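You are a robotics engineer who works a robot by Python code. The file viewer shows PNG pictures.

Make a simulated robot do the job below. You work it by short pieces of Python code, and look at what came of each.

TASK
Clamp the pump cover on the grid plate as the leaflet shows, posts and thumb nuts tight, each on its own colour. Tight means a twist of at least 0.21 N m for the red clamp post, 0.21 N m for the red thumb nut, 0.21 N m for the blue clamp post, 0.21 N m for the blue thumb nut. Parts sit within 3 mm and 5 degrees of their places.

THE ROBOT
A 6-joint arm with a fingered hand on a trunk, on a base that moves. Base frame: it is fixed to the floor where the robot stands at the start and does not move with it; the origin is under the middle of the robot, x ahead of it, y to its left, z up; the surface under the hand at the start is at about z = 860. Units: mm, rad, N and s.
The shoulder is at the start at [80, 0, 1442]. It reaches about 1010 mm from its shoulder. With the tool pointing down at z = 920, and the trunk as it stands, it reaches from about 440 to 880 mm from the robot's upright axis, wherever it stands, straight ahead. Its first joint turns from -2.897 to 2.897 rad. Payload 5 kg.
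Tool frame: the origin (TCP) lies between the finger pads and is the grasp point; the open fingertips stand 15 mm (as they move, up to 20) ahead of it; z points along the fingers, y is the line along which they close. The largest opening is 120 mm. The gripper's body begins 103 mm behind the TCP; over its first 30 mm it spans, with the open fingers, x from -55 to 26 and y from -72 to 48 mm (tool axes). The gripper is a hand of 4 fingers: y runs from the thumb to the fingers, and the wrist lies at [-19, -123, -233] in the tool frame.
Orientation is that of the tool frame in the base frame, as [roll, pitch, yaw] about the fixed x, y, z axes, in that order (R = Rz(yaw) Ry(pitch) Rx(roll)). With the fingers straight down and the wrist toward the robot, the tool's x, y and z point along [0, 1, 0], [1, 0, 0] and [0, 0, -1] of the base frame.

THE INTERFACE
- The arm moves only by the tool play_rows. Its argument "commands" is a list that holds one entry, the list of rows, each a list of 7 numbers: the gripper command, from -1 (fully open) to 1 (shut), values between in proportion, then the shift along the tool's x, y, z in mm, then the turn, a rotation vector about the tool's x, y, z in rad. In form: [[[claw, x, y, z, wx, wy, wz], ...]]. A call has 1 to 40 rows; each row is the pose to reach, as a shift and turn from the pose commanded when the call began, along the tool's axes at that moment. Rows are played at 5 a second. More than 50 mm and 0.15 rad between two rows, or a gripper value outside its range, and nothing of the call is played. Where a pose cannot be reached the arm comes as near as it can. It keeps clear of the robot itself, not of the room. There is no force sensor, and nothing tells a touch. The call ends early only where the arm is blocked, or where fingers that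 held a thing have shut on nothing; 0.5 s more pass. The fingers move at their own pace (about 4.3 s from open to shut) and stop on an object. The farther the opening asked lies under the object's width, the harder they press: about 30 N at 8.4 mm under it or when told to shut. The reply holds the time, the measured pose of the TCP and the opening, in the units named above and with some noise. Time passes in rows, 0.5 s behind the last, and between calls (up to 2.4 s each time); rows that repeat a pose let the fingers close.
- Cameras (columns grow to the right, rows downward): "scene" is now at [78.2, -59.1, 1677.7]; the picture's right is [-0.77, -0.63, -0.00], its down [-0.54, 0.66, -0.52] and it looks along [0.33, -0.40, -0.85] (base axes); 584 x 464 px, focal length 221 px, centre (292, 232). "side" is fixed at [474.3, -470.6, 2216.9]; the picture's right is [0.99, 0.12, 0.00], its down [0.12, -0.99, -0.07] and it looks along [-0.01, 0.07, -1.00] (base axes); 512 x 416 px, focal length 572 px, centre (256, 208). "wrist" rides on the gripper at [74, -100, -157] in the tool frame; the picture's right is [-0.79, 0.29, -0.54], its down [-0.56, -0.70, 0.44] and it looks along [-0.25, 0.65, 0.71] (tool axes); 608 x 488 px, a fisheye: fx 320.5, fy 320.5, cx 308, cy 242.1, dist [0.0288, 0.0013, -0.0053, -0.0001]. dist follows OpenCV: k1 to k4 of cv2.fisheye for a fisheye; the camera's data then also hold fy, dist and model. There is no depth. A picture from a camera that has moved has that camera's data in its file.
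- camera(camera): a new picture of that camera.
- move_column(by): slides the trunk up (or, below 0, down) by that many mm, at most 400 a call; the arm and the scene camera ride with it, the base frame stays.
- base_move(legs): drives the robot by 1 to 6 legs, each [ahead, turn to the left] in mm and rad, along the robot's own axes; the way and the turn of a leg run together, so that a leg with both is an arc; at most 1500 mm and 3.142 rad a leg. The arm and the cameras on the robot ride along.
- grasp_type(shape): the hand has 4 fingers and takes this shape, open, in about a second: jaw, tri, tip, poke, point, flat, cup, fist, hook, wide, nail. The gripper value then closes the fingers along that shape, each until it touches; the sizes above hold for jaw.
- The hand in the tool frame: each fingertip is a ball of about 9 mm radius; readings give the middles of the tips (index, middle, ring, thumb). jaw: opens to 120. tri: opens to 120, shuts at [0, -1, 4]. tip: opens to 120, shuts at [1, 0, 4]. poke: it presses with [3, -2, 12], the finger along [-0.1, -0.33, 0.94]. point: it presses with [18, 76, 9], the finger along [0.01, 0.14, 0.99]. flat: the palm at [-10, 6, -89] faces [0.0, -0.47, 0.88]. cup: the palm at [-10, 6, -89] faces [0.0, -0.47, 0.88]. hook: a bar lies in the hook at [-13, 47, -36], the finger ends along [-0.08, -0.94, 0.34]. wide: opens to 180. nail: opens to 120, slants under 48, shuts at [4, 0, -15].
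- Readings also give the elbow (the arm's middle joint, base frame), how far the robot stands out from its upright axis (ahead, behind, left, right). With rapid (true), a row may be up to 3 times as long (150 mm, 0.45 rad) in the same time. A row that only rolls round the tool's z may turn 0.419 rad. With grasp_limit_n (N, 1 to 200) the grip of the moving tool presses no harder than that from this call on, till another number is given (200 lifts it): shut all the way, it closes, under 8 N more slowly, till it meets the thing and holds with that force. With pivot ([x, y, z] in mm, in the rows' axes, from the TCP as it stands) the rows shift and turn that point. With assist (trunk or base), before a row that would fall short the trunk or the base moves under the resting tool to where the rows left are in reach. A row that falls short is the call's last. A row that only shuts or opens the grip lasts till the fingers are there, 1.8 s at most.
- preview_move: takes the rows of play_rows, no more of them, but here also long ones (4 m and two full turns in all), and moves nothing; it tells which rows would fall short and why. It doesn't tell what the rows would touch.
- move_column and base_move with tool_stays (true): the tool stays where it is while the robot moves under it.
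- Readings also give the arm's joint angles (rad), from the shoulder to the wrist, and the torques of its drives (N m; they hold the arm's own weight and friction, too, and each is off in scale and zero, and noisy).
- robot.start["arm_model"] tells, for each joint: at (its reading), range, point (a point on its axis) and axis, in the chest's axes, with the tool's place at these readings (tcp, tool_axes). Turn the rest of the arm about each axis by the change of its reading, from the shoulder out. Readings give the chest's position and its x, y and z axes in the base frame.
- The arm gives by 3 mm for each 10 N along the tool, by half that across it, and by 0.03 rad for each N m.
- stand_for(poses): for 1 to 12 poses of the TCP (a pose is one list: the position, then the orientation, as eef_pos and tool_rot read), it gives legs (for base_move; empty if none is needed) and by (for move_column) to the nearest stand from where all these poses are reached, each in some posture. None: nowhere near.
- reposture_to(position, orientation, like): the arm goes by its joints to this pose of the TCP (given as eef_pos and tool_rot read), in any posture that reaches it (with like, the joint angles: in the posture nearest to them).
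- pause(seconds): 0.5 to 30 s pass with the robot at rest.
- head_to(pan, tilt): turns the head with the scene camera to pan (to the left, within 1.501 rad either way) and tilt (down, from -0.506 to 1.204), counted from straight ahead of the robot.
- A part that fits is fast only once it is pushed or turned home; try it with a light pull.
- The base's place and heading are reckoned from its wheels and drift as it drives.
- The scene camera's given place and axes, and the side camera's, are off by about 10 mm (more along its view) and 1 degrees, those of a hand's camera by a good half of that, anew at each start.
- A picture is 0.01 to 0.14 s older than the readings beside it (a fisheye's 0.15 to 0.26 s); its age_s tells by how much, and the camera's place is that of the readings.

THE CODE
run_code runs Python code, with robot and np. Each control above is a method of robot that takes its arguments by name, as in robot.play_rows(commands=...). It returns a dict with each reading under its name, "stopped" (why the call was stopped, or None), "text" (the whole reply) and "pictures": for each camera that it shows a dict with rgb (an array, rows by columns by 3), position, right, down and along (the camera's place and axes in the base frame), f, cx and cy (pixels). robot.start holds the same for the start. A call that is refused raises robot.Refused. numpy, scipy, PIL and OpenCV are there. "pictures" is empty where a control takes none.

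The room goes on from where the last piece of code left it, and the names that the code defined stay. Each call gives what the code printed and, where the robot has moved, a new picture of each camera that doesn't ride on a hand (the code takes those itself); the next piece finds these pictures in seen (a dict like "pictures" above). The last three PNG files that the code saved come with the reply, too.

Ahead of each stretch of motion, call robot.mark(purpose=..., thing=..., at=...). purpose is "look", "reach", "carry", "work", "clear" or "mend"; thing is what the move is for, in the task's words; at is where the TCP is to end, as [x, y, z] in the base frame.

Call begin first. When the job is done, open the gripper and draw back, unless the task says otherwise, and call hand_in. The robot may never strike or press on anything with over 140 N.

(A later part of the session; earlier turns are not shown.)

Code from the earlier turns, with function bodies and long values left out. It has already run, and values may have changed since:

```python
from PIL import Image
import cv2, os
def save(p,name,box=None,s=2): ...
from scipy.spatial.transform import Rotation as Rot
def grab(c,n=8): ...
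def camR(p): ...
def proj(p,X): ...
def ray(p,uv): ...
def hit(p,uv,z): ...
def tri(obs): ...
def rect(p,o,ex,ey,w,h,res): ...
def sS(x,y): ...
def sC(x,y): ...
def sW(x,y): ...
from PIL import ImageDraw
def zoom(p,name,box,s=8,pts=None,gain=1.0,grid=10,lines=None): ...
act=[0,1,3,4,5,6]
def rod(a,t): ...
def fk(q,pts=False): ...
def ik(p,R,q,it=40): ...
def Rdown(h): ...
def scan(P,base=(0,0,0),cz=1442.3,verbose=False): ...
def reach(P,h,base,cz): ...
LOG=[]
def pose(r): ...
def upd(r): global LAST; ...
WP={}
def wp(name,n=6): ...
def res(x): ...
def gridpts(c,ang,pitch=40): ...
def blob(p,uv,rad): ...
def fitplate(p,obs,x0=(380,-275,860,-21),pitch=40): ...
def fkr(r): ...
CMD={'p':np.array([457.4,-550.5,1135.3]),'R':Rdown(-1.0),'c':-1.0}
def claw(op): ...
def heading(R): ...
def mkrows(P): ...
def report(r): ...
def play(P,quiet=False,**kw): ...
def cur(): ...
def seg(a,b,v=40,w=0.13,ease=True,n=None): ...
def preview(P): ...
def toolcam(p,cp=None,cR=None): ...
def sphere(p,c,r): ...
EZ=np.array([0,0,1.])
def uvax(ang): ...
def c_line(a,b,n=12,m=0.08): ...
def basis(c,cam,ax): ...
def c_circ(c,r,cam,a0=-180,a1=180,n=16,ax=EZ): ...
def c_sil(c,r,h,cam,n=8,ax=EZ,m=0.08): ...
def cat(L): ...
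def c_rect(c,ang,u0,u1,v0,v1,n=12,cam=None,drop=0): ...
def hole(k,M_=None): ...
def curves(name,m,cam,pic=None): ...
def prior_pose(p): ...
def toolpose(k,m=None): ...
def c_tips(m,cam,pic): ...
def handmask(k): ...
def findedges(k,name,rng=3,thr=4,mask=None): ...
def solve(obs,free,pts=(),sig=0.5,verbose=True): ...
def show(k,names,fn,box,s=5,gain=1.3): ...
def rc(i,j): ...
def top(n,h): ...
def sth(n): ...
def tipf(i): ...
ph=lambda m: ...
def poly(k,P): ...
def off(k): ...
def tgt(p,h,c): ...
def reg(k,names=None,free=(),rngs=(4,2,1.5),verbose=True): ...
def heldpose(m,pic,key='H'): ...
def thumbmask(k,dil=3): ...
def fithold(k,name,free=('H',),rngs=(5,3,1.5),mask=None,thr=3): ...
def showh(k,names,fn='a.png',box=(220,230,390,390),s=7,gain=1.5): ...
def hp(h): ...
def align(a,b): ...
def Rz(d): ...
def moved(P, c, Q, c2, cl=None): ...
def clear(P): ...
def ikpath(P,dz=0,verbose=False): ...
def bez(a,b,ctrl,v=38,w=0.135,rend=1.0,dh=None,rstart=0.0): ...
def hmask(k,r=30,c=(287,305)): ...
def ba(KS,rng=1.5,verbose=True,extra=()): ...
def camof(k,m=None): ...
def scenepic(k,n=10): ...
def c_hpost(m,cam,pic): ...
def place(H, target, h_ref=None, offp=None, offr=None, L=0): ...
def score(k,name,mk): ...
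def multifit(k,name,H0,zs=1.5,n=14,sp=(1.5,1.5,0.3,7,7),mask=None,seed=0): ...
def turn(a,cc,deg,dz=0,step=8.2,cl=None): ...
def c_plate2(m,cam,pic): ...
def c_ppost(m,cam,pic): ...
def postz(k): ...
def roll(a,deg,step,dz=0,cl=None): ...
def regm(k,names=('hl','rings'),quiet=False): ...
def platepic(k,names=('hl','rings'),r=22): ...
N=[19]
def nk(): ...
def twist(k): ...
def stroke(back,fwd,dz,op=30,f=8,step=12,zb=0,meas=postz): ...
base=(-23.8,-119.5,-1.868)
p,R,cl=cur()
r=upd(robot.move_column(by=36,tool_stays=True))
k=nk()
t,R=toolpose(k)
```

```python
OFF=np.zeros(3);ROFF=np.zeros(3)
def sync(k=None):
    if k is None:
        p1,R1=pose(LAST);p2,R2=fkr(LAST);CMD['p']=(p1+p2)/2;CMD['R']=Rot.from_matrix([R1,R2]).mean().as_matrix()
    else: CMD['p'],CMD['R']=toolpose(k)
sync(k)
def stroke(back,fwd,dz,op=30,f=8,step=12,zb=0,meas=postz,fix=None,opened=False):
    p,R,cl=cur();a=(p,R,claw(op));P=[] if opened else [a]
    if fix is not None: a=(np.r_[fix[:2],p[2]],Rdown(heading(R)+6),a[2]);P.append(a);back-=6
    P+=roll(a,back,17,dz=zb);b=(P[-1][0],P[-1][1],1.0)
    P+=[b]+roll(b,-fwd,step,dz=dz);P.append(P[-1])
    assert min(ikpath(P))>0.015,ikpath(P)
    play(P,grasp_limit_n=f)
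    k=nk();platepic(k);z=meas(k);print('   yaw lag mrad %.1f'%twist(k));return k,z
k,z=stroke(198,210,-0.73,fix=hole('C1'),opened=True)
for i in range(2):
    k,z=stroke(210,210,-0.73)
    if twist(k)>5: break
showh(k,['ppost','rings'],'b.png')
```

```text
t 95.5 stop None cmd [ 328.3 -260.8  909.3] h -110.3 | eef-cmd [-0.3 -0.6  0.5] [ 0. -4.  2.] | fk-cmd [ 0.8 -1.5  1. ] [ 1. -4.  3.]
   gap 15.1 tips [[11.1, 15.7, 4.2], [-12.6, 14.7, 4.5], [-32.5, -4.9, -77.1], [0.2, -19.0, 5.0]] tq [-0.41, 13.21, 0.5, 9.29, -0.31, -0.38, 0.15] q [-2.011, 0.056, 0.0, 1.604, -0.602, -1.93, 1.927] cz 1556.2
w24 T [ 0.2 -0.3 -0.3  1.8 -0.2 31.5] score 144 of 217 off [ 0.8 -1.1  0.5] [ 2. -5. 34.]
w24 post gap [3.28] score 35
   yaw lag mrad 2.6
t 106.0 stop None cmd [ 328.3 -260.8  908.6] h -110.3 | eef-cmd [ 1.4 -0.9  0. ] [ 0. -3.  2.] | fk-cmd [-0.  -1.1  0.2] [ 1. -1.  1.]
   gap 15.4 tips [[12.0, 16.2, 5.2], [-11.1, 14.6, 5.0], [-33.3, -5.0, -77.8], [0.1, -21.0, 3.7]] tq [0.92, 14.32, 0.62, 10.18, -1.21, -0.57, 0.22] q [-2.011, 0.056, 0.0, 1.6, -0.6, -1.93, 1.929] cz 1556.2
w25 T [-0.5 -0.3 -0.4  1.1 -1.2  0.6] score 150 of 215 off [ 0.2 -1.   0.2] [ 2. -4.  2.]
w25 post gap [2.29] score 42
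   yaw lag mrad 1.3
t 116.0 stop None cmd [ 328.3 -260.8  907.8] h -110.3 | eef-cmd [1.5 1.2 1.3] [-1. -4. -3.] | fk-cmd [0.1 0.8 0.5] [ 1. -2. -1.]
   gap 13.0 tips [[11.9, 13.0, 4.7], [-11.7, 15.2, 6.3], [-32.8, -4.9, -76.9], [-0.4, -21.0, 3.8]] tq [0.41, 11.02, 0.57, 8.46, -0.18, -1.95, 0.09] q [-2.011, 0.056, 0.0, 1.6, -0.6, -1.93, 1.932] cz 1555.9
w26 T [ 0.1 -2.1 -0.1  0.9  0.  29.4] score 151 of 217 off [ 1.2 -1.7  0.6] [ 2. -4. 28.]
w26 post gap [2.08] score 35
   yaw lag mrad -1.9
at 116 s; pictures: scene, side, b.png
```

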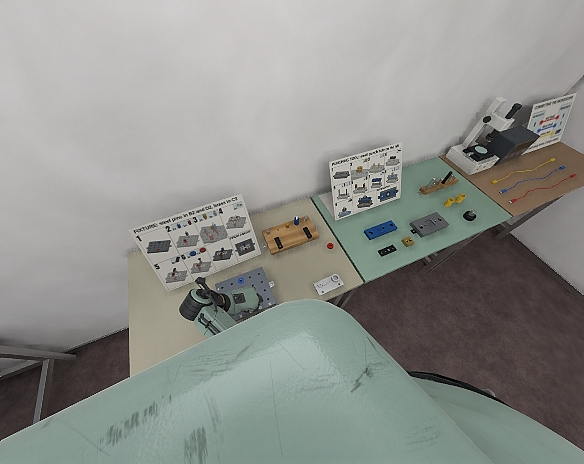

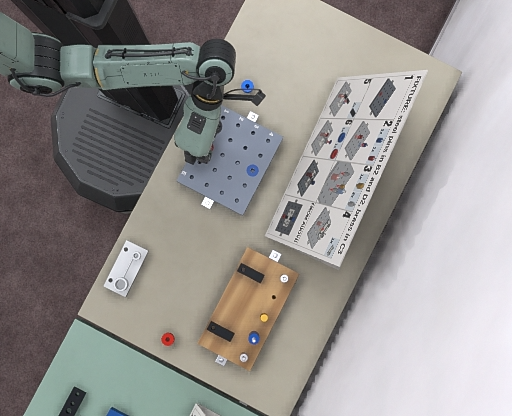

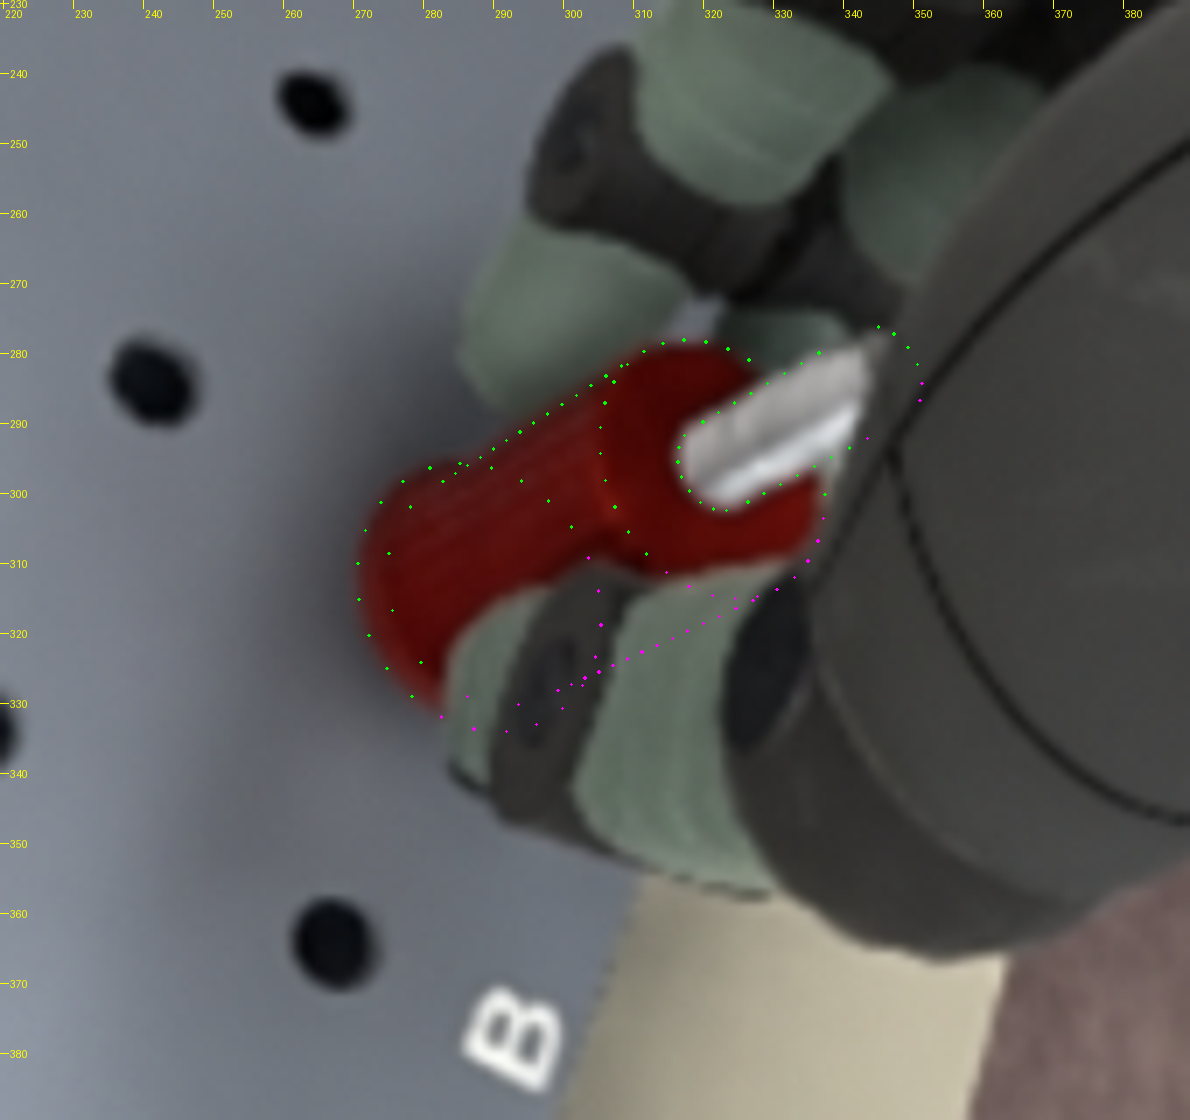

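```python
k,z=stroke(210,210,-0.6,f=14)
showh(k,['ppost','rings'],'b.png')
```

```text
t 126.4 stop None cmd [ 328.3 -260.8  907.2] h -110.3 | eef-cmd [ 5.  -0.9  1.5] [  1. -12.   2.] | fk-cmd [ 4.8 -2.1  1.5] [-1. -9.  3.]
   gap 15.8 tips [[11.0, 10.1, 3.6], [-11.4, 17.9, 5.9], [-32.9, -5.3, -78.9], [3.0, -17.9, 3.5]] tq [0.29, 5.93, 0.72, 6.4, 0.45, -4.13, -0.33] q [-2.009, 0.059, 0.0, 1.599, -0.604, -1.922, 1.93] cz 1555.7
w27 T [ 0.3 -0.5  0.3  0.1  3.1  2.1] score 146 of 222 off [ 5.6 -2.   2. ] [-0. -8.  4.]
w27 post gap [1.75] score 18
   yaw lag mrad 2.0
at 126 s; pictures: scene, side, b.png
```

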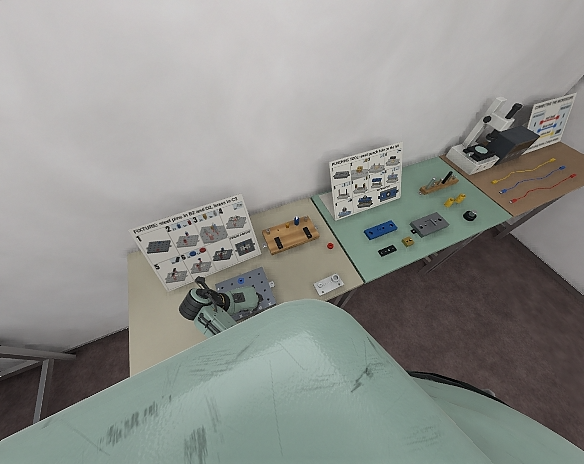

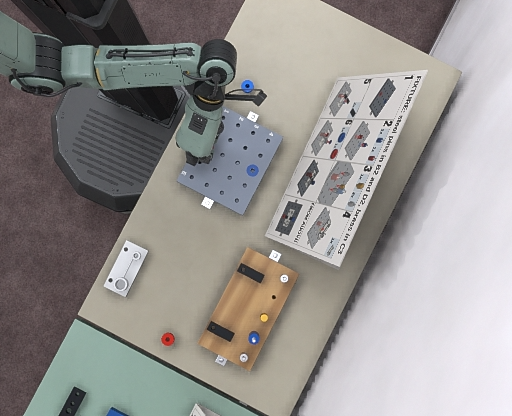

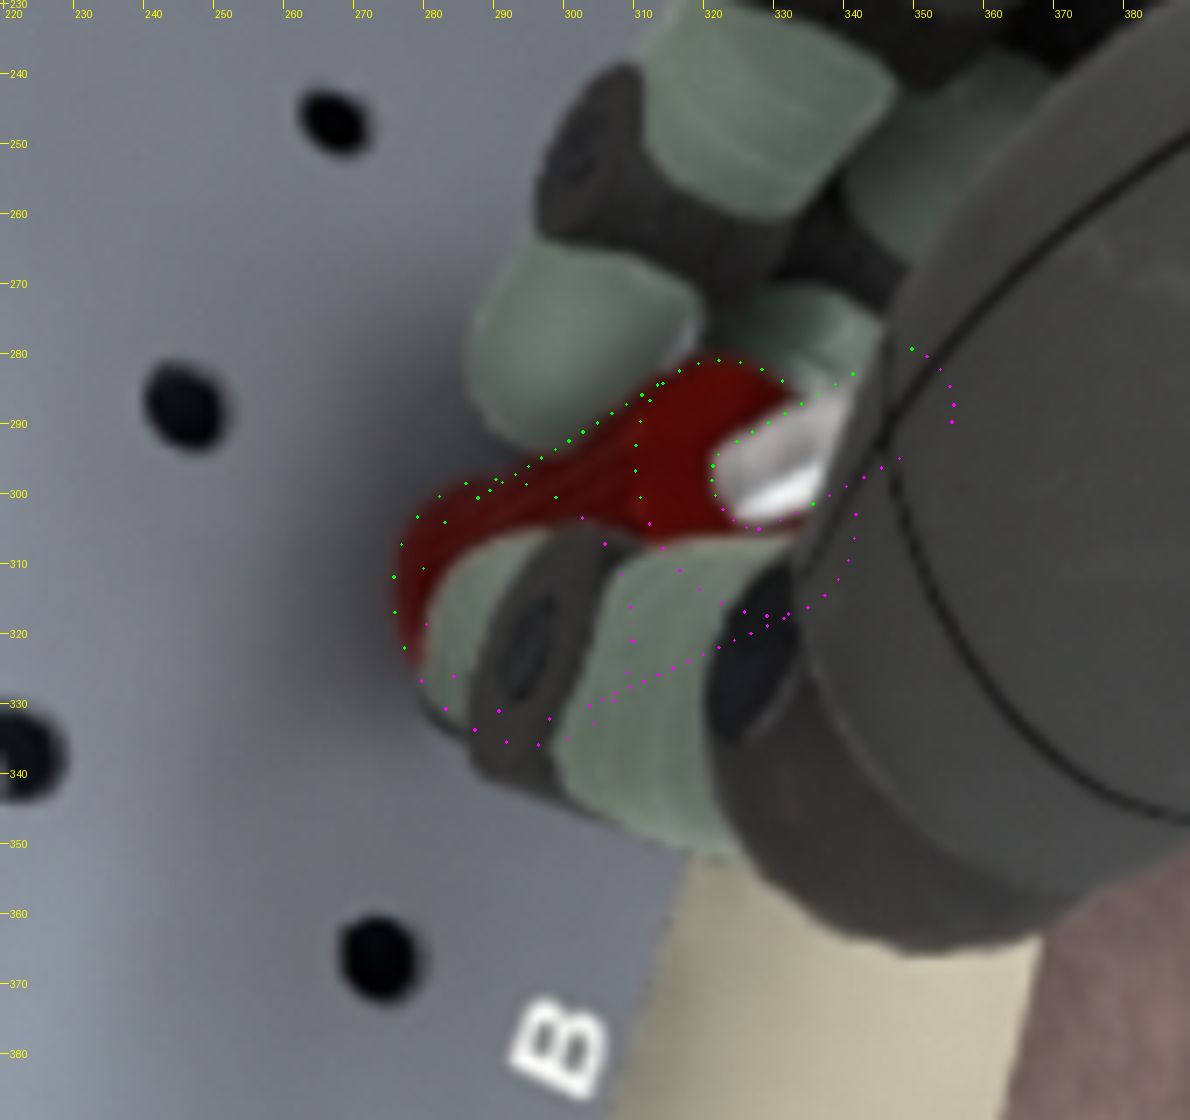

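```python
def jac(r):
    pp,RR,P,A=fk(np.array(r['joint angles']),True)
    J=np.vstack([np.cross(A,(pp-P)/1000).T,A.T]);B=np.zeros((6,6));B[:3,:3]=RR.T;B[3:,3:]=RR.T;return B@J
def wrench(r,t0): return np.linalg.solve(jac(r).T,(np.array(r['joint torques'])-t0)[act])
t0=np.mean([WP[k]['r']['joint torques'] for k in ['w24','w25']],0)
for k in ['w24','w25','w26','w27']:
    t,R=toolpose(k);print(k,wrench(WP[k]['r'],t0).round(2),'post in tool',(R.T@(hole('C1')+[0,0,28]-t)).round(1))
print(np.linalg.inv(jac(LAST).T))
```

```text
w24 [-0.81 -1.48  1.75 -0.09  0.14 -0.05] post in tool [-0.8 -0.5  3.7]
w25 [ 0.81  1.48 -1.75  0.09 -0.14  0.05] post in tool [-0.4 -0.7  2.8]
w26 [-4.01  0.15  0.25  0.03 -0.38  0.38] post in tool [-1.5 -0.9  2.5]
w27 [-11.9    1.21   0.35  -0.02  -0.57   0.39] post in tool [-5.8  0.1  3.2]
[[ 1.167  2.189 -2.557 -0.173  0.963 -0.797]
 [ 2.179 -1.174  1.382 -0.509  1.061 -2.029]
 [ 0.009  0.093 -3.034  0.61   2.425  1.771]
 [ 0.507 -0.285  0.695  0.804  0.301 -0.347]
 [-0.272 -0.508  0.537 -0.247  0.571  0.719]
 [ 0.101  0.292 -0.341  0.214 -0.466  0.818]]
at 126 s; pictures: none, as the robot has not moved
```

```python
k,z=stroke(210,210,-0.4,f=8,op=32,zb=0.8)
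showh(k,['ppost','rings'],'a.png')
```

```text
t 136.8 stop None cmd [ 328.3 -260.8  907.6] h -110.3 | eef-cmd [-1.5  1.9  1.2] [-1.  1.  1.] | fk-cmd [-0.9  1.3  1. ] [-0.  2.  1.]
   gap 13.9 tips [[12.5, 16.7, 5.4], [-11.9, 14.9, 4.3], [-32.9, -5.3, -78.9], [-1.6, -19.7, 4.1]] tq [1.33, 13.02, 0.59, 9.13, -1.26, -0.86, 0.37] q [-2.014, 0.056, 0.0, 1.597, -0.6, -1.932, 1.932] cz 1556.7
w28 T [ 0.1 -0.9 -0.7  2.7  0.3  8.2] score 149 of 221 off [-0.7  0.3  0.5] [ 2.  1. 10.]
w28 post gap [2.07] score 44
   yaw lag mrad 1.6
at 137 s; pictures: scene, side, a.png
```

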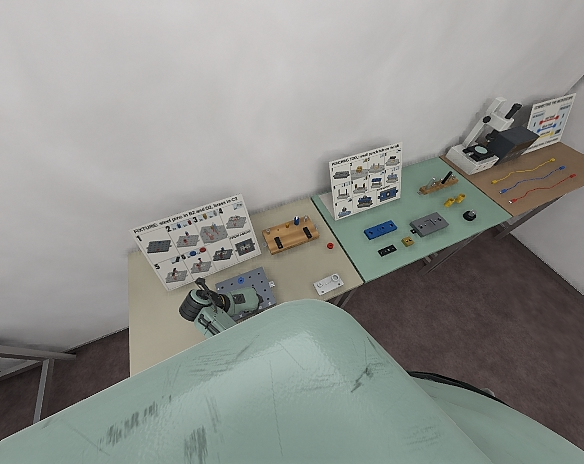

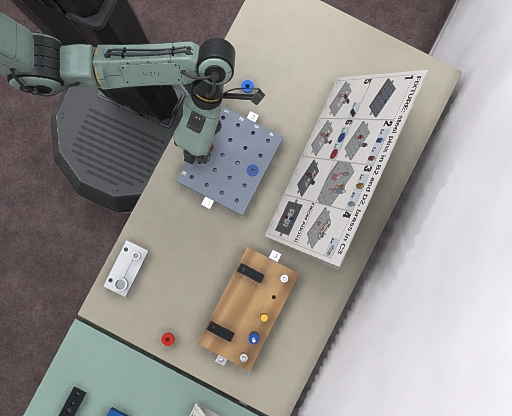

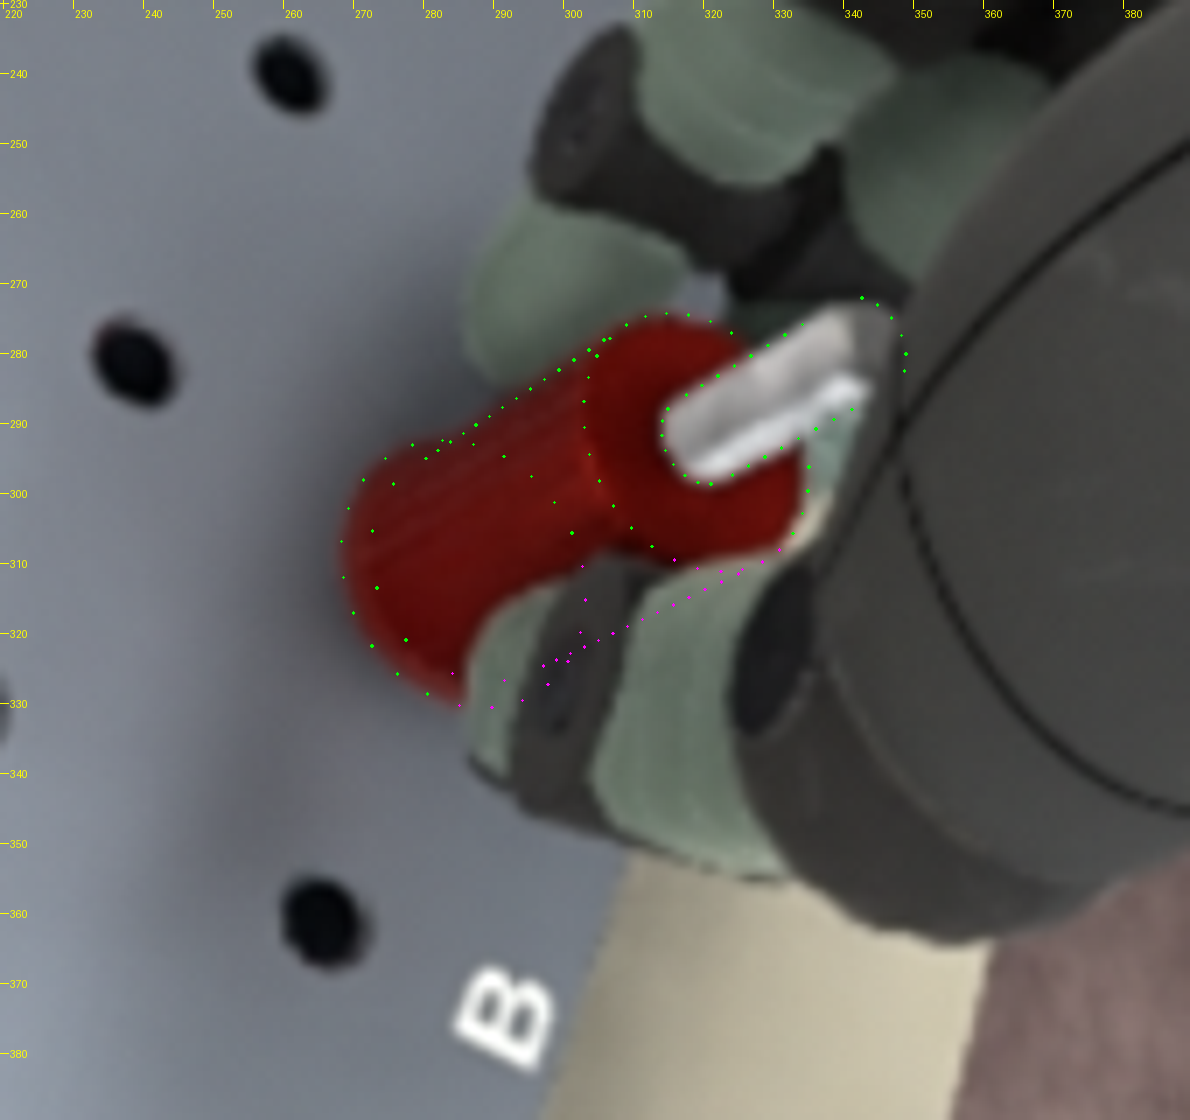

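```python
def unwrap(k,c,r,z0,z1,a0,a1,da=0.5,dz=0.25):
    q=camof(k);a=np.radians(np.arange(a0,a1,da));z=np.arange(z1,z0,-dz)
    X=c+np.stack([r*np.cos(a)[None,:]+0*z[:,None],r*np.sin(a)[None,:]+0*z[:,None],z[:,None]+0*a[None,:]],-1)
    uv=proj(q,X).astype(np.float32);return cv2.remap(q['rgb'].astype(np.float32),uv[...,0],uv[...,1],cv2.INTER_CUBIC)
rows=[]
for k in ['w19','w20','w21','w22','w23','w24','w25','w26','w27','w28']:
    u=unwrap(k,hole('C1'),12,14,36,-55,45,0.1,0.25)[...,0];u=u-cv2.GaussianBlur(u,(0,0),60,sigmaY=1);rows.append(np.clip(128+u*18,0,255));rows.append(np.zeros((4,u.shape[1])))
save(np.vstack(rows),'a.png',s=1)
ims=[np.array(zoom(WP[k],None,(260,265,355,335),6,gain=2.2,grid=0)) for k in ['w22','w24','w25','w26','w27','w28']]
save(np.vstack([np.hstack(ims[:2]),np.hstack(ims[2:4]),np.hstack(ims[4:])]),'b.png',s=1)
```

```text
at 137 s; pictures: a.png, b.png
```

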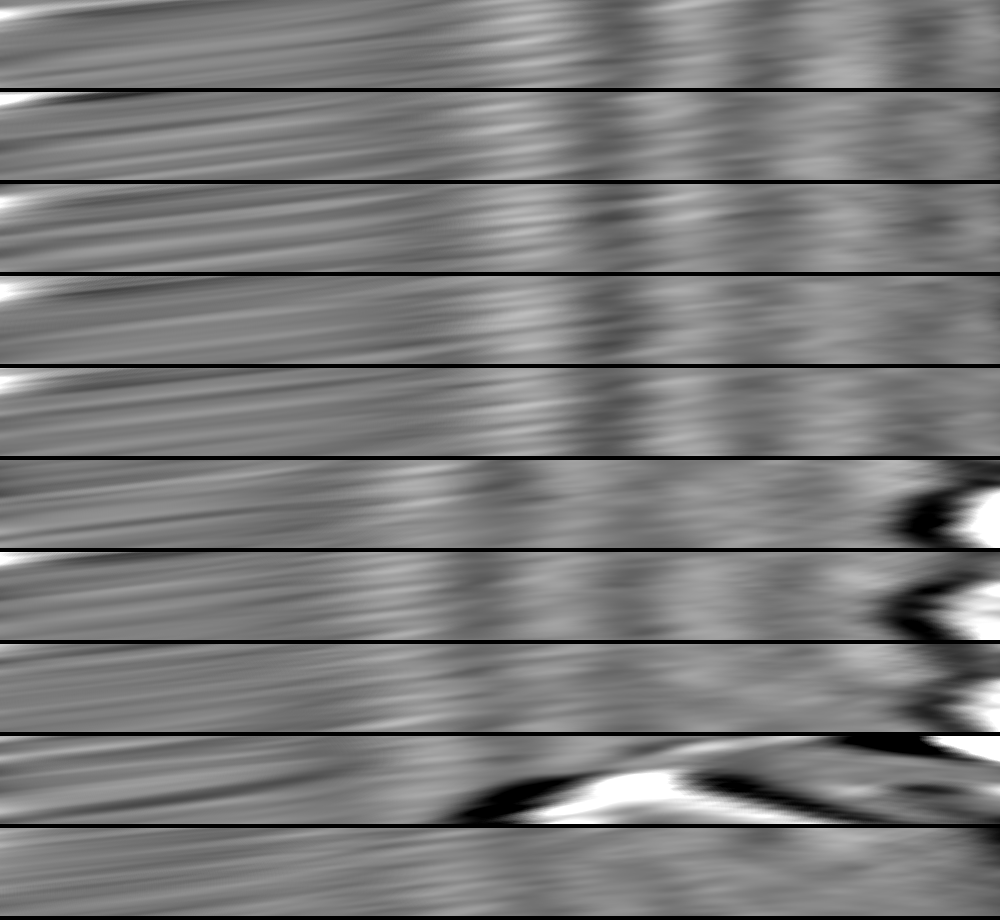

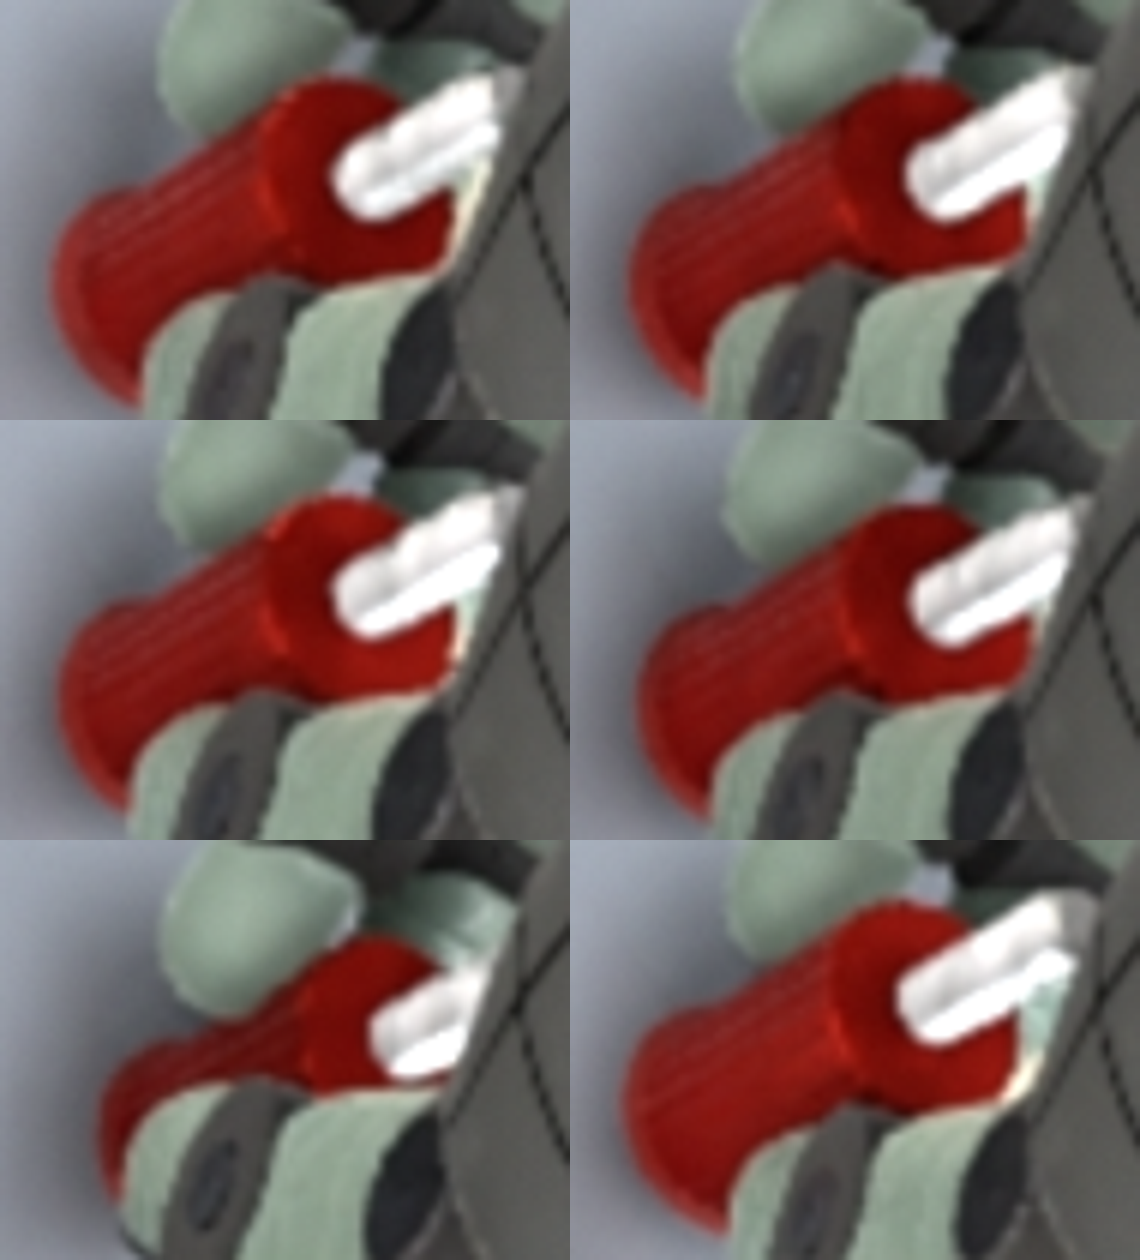

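```python
import matplotlib
matplotlib.use('Agg')
```

```text
Traceback (most recent call last):
  File "code48", line 2, in <module>
    import matplotlib
ModuleNotFoundError: No module named 'matplotlib'
at 137 s; pictures: none, as the robot has not moved
```

```python
def botprof(k,h='C1',ch=1):
    q=camof(k);c=hole(h);e1,e2,L=basis(c,q['position'],EZ);a0=np.degrees(np.arctan2(e1[1],e1[0]))
    u=unwrap(k,c,12,-8,14,a0-35,a0+15,2,0.1)[::-1].mean(1);z=np.arange(14,-8,-0.1)[::-1];return z,u
im=Image.new('RGB',(1100,900),'white');d=ImageDraw.Draw(im)
for zz in range(-8,15,2): d.line([((zz+8)*50,0),((zz+8)*50,900)],fill=(220,220,220));d.text(((zz+8)*50+2,2),str(zz),fill='black')
for i,k in enumerate(['w16','w19','w20','w21','w22','w24','w25','w26','w28']):
    z,u=botprof(k);g=(u[:,1]+u[:,2])/2;g0=np.median(g[z>9])
    d.line([((a+8)*50,110+i*95-np.clip(b-g0,-5,25)*4) for a,b in zip(z,g)],fill='blue');d.text((1000,90+i*95),k,fill='black')
im.save('a.png')
```

```text
at 137 s; pictures: a.png
```

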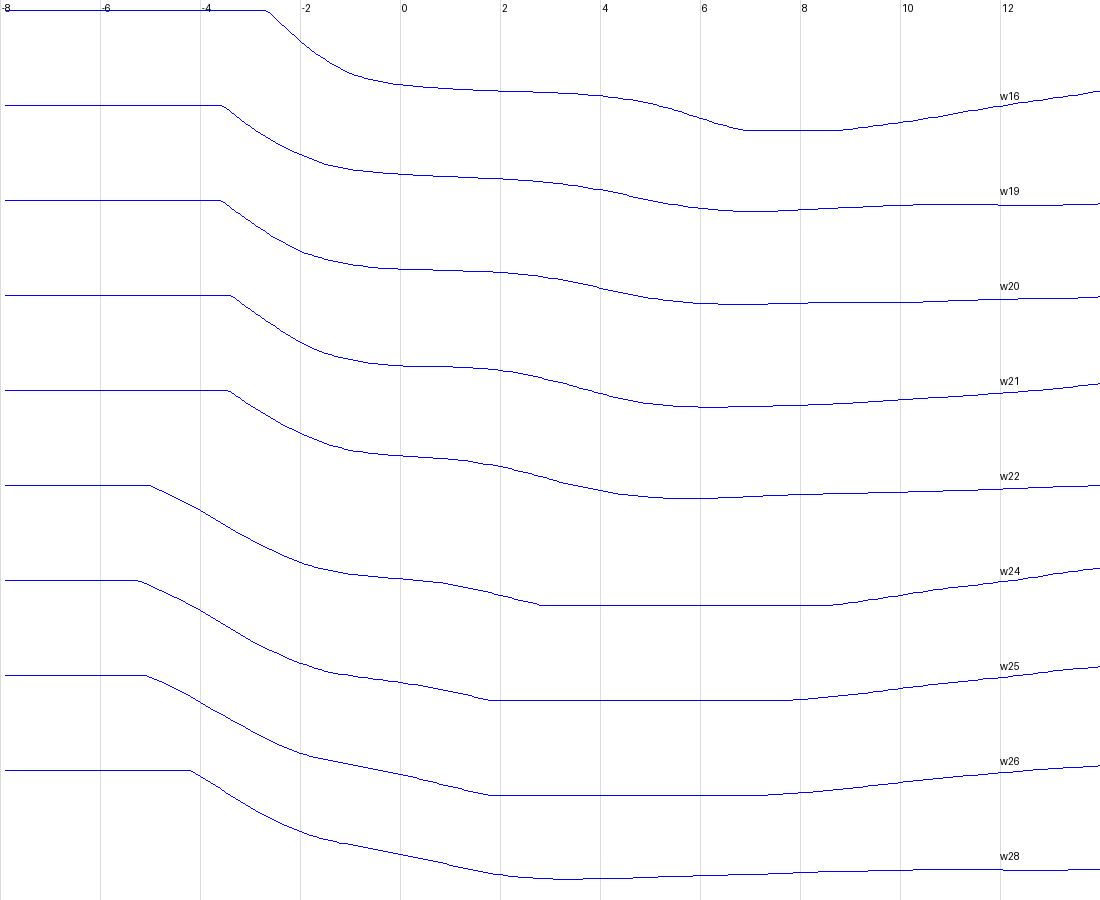

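```python
def mz(r,t0):
    J=jac(r).T;A=np.c_[J[:,0]+0.004*J[:,4],J[:,1]-0.004*J[:,3],J[:,2],J[:,5]];w=1/np.array([.7,1.2,.7,.35,.35,.05])
    return np.linalg.lstsq(A*w[:,None],(np.array(r['joint torques'])-t0)[act]*w,rcond=None)[0].round(2)
for kk in ['w24','w25','w26','w27','w28']: print(kk,mz(WP[kk]['r'],t0))
def ribphase(k,h='C1',z0=6,z1=30):
    q=camof(k);c=hole(h);e1,e2,L=basis(c,q['position'],EZ);a0=np.degrees(np.arctan2(e1[1],e1[0]));out=[]
    for lo,hi in [(-62,-17),(-47,-2)]:
        a=np.arange(a0+lo,a0+hi,0.5);u=unwrap(k,c,12,z0,z1,a0+lo,a0+hi).sum(2).mean(0);A=np.c_[np.cos(a/15*2*np.pi),np.sin(a/15*2*np.pi),np.vander(a-a.mean(),4)]
        x=np.linalg.lstsq(A,u,rcond=None)[0];out.append((round(float(np.arctan2(x[1],x[0])/2/np.pi*15%15),1),round(float(np.hypot(*x[:2])),1)))
    return out
for kk in ['w17','w18','w19','w20','w21','w22','w23','w24','w25','w26','w28']: print(kk,ribphase(kk,z0=12,z1=32))
p,R,cl=cur();a=(p,R,claw(32));P=[a]+roll(a,150,17);play(P+[P[-1]])
ka=nk();platepic(ka);postz(ka);print(ribphase(ka));t,R=toolpose(ka);print('post in tool',R.T@(hole('C1')+[0,0,25]-t))
showh(ka,['ppost','rings'],'a.png')
```

```text
w24 [-0.32 -1.32  1.69  0.02]
w25 [ 0.32  1.32 -1.69 -0.02]
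w26 [-5.34  0.23  0.11  0.18]
w27 [-13.81   1.46   0.09   0.1 ]
w28 [-0.11  2.51  0.45  0.2 ]
w17 [(11.2, 6.2), (11.6, 9.4)]
w18 [(11.4, 7.8), (11.7, 9.6)]
w19 [(13.7, 5.2), (14.4, 5.5)]
w20 [(11.8, 4.5), (12.2, 4.3)]
w21 [(13.6, 4.9), (14.3, 4.6)]
w22 [(13.1, 4.7), (14.1, 4.5)]
w23 [(12.8, 5.4), (13.6, 5.5)]
w24 [(1.9, 3.9), (2.7, 3.6)]
w25 [(0.1, 4.7), (0.8, 4.7)]
w26 [(0.6, 3.4), (0.9, 2.8)]
w28 [(5.2, 2.9), (5.7, 2.3)]
t 141.1 stop None cmd [ 328.3 -260.8  907.6] h 39.7 | eef-cmd [-1.6  2.1  1.3] [5. 3. 2.] | fk-cmd [-1.   1.8  1. ] [7. 4. 4.]
   gap 32.6 tips [[11.3, 24.8, 4.6], [-10.9, 25.2, 3.9], [-33.1, -7.8, -65.3], [-0.1, -27.4, 2.8]] tq [0.97, 10.13, 0.77, 10.16, 1.16, 0.18, 0.24] q [-1.374, -0.115, 0.0, 1.78, 0.604, -1.429, -1.204] cz 1556.7
w29 T [ 0.6 -0.6 -1.   0.1  0.   1.8] score 57 of 83 off [-0.7  0.7  0.1] [6. 4. 5.]
w29 post gap [1.95] score 44
[(4.3, 6.7), (5.0, 7.3)]
post in tool [-1.174  0.02   4.639]
at 141 s; pictures: scene, side, a.png
```

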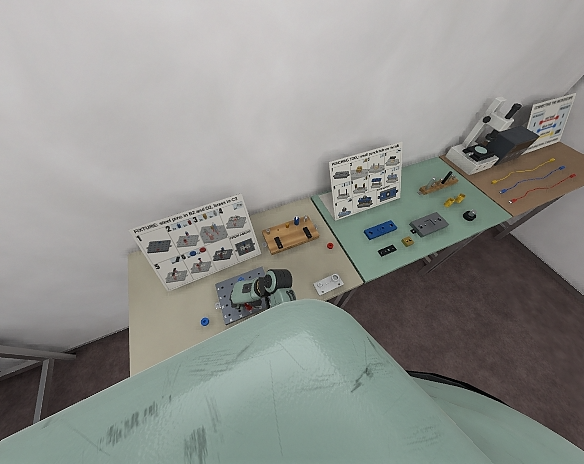

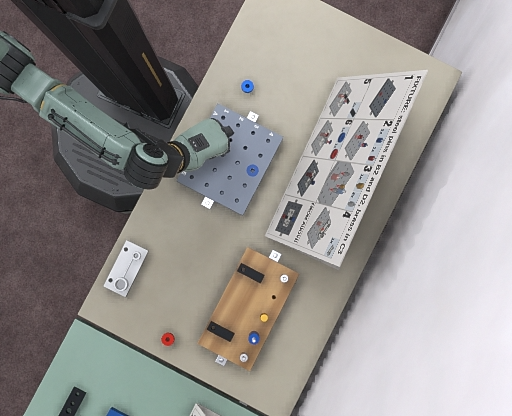

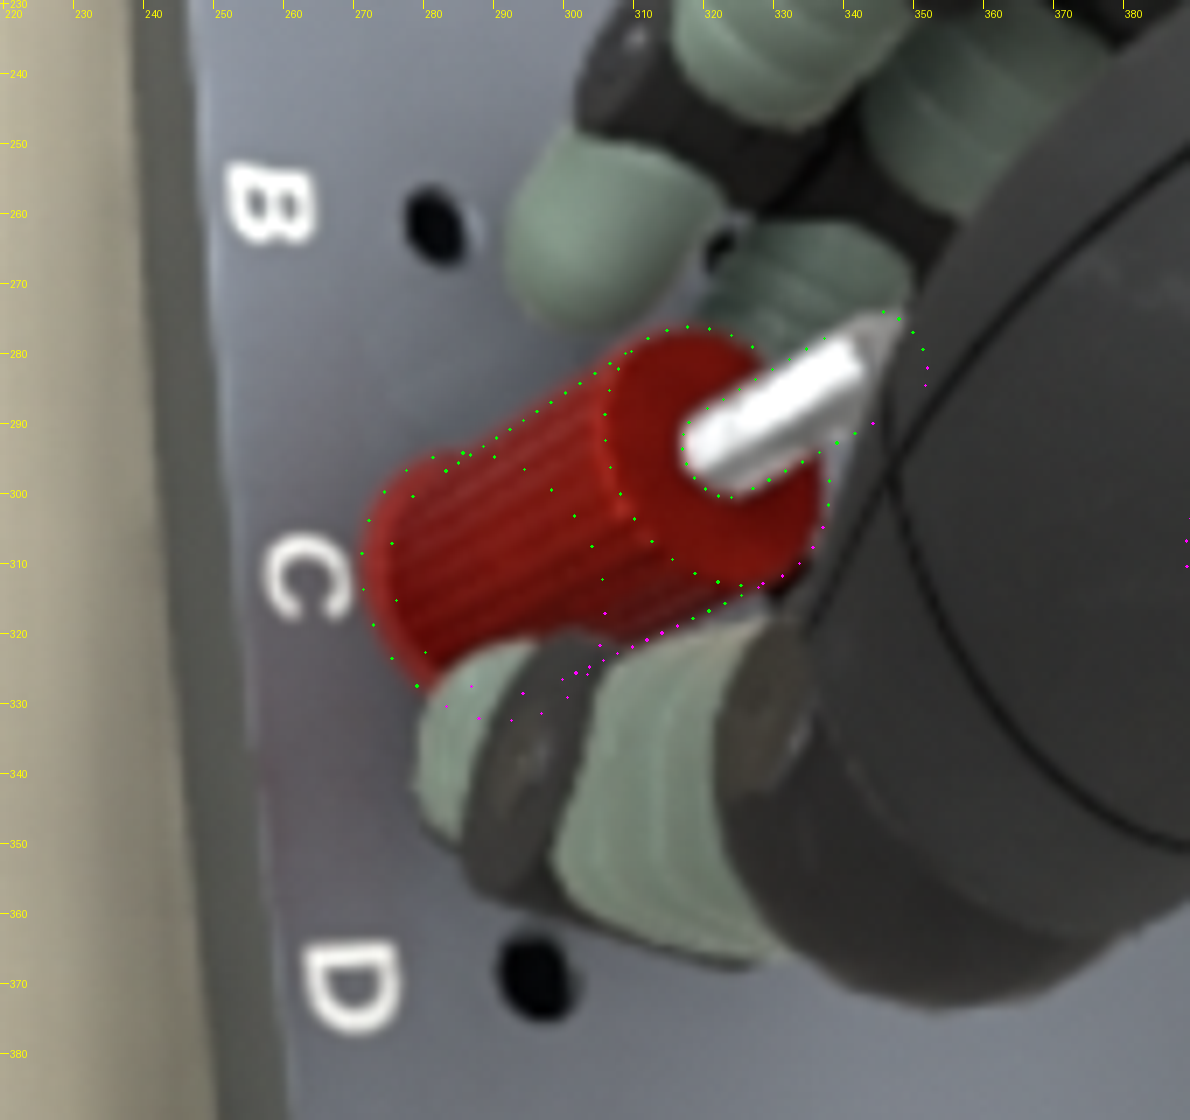

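```python
sync(ka)
a=(hole('C1')+[0,0,30.5],Rdown(40),claw(24));b=(a[0],a[1],claw(10))
P=[a,b]+roll(b,-37.5,8);play(P+[P[-1]],grasp_limit_n=200)
def postinfo(h='C1',fn='a.png'):
    k=nk();platepic(k);postz(k);t,R=toolpose(k);print('ribs',ribphase(k,h),'post in tool',(R.T@(hole(h)+[0,0,25]-t)).round(1),'yaw lag %.1f'%twist(k));showh(k,['ppost','rings'],fn);return k
kb=postinfo()
```

```text
t 143.6 stop None cmd [ 328.3 -260.8  908.6] h 2.5 | eef-cmd [-0.1  4.1 -0.2] [-3. -2.  9.] | fk-cmd [-1.2  4.1 -0.5] [-1. -1. 10.]
   gap 14.0 tips [[11.8, 11.2, 4.5], [-11.7, 17.9, 5.3], [-33.5, -5.9, -77.5], [-7.5, -17.9, 2.9]] tq [3.05, 10.07, 0.55, 12.95, 0.16, 2.73, 0.31] q [-1.532, -0.278, 0.0, 1.923, 0.267, -1.051, -0.452] cz 1556.3
w30 T [-0.1 -0.6 -0.7  0.2  0.2  1.7] score 64 of 85 off [-0.8  3.1 -0.9] [-1. -1. 12.]
w30 post gap [1.91] score 31
ribs [(3.0, 3.2), (3.5, 2.8)] post in tool [-3.1  0.6  4.6] yaw lag 10.5
at 144 s; pictures: scene, side, a.png
```

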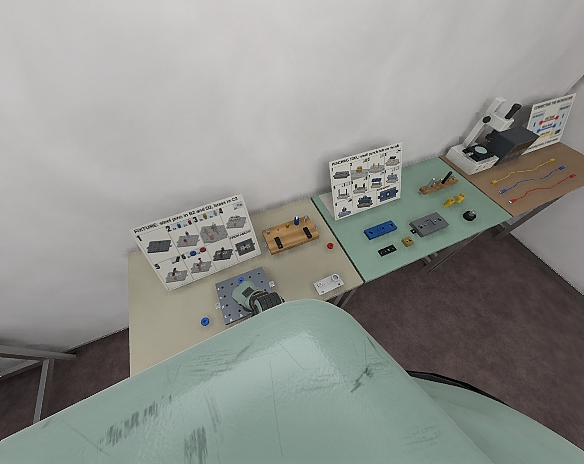

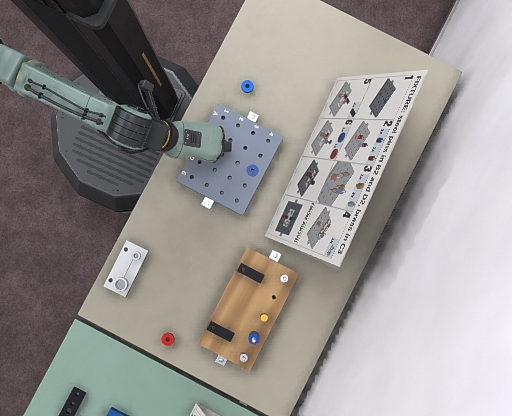

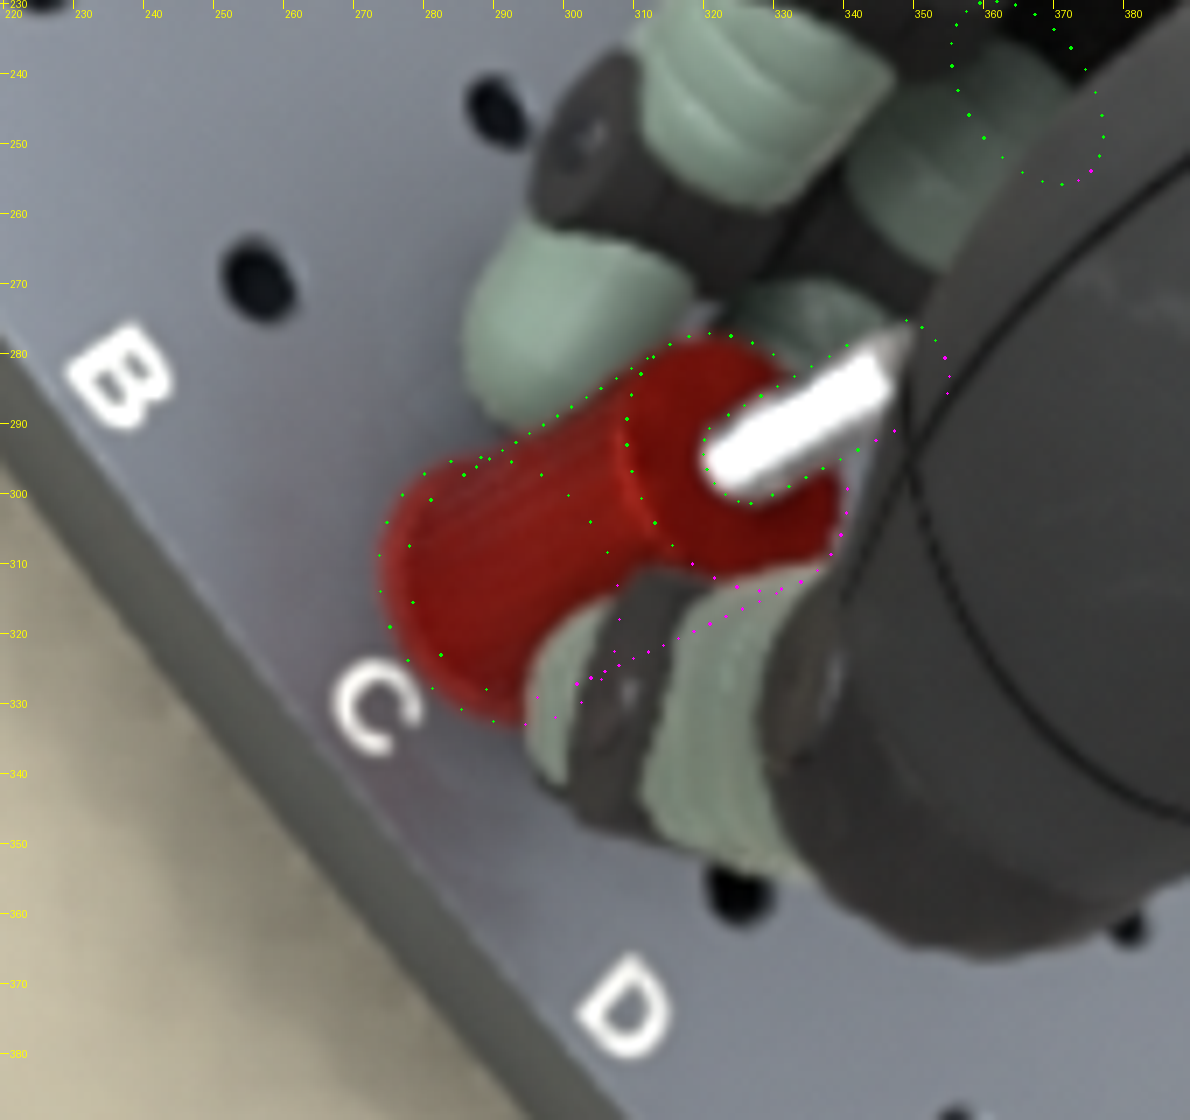

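```python
P=roll(cur(),-20,8);play(P+[P[-1]]);kc=postinfo()
robot.mark(purpose='clear',thing='red clamp post',at=(hole('C1')+[0,0,90]).round(1).tolist())
p,R,cl=cur();play([(p,R,claw(40))]);kd=postinfo(fn='b.png')
print(mz(WP[kc]['r'],np.array(LAST['joint torques'])),Rot.from_matrix(toolpose(kc)[1]@toolpose(kd)[1].T).as_rotvec()*1000)
```

```text
t 144.8 stop None cmd [ 328.3 -260.8  908.6] h -17.5 | eef-cmd [-0.3  0.6  0.4] [ 4. -5.  6.] | fk-cmd [-0.7  0.  -0.1] [ 2. -3.  7.]
   gap 15.2 tips [[12.2, 15.3, 5.1], [-12.3, 14.7, 3.9], [-33.5, -5.9, -77.5], [-0.8, -19.0, 2.3]] tq [1.18, 8.41, 0.63, 12.5, -0.38, 2.22, 0.48] q [-1.681, -0.307, 0.0, 1.948, -0.077, -0.997, 0.133] cz 1555.7
w31 T [-0.2  0.3 -0.1 -0.2  0.1  4.1] score 70 of 97 off [-0.1  0.5  0. ] [ 3. -4. 10.]
w31 post gap [1.71] score 40
ribs [(13.0, 2.4), (13.4, 1.8)] post in tool [-0.5  0.5  5.8] yaw lag 6.4
t 146.5 stop None cmd [ 328.3 -260.8  908.6] h -17.5 | eef-cmd [0.2 0.2 1.7] [ 1. -3.  1.] | fk-cmd [ 0.7 -0.5  1.2] [ 1. -4.  1.]
   gap 38.8 tips [[11.9, 29.6, 5.1], [-11.3, 29.5, 5.1], [-33.2, -8.6, -65.8], [-0.4, -30.6, 4.3]] tq [1.36, 5.8, 0.68, 10.95, -0.01, 1.28, 0.2] q [-1.684, -0.305, 0.0, 1.95, -0.084, -1.0, 0.143] cz 1555.7
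w32 T [-0.1 -0.3 -0.2 -0.2  0.6 -2.8] score 72 of 97 off [ 0.5 -0.4  1.2] [ 2. -2. -3.]
w32 post gap [0.89] score 46
ribs [(12.6, 3.6), (13.3, 3.0)] post in tool [ 0.3 -0.6  6.5] yaw lag 0.2
[-0.02  3.28 -1.53  0.26] [ 0.166 -1.108 12.544]
at 147 s; pictures: scene, side, a.png, b.png
```

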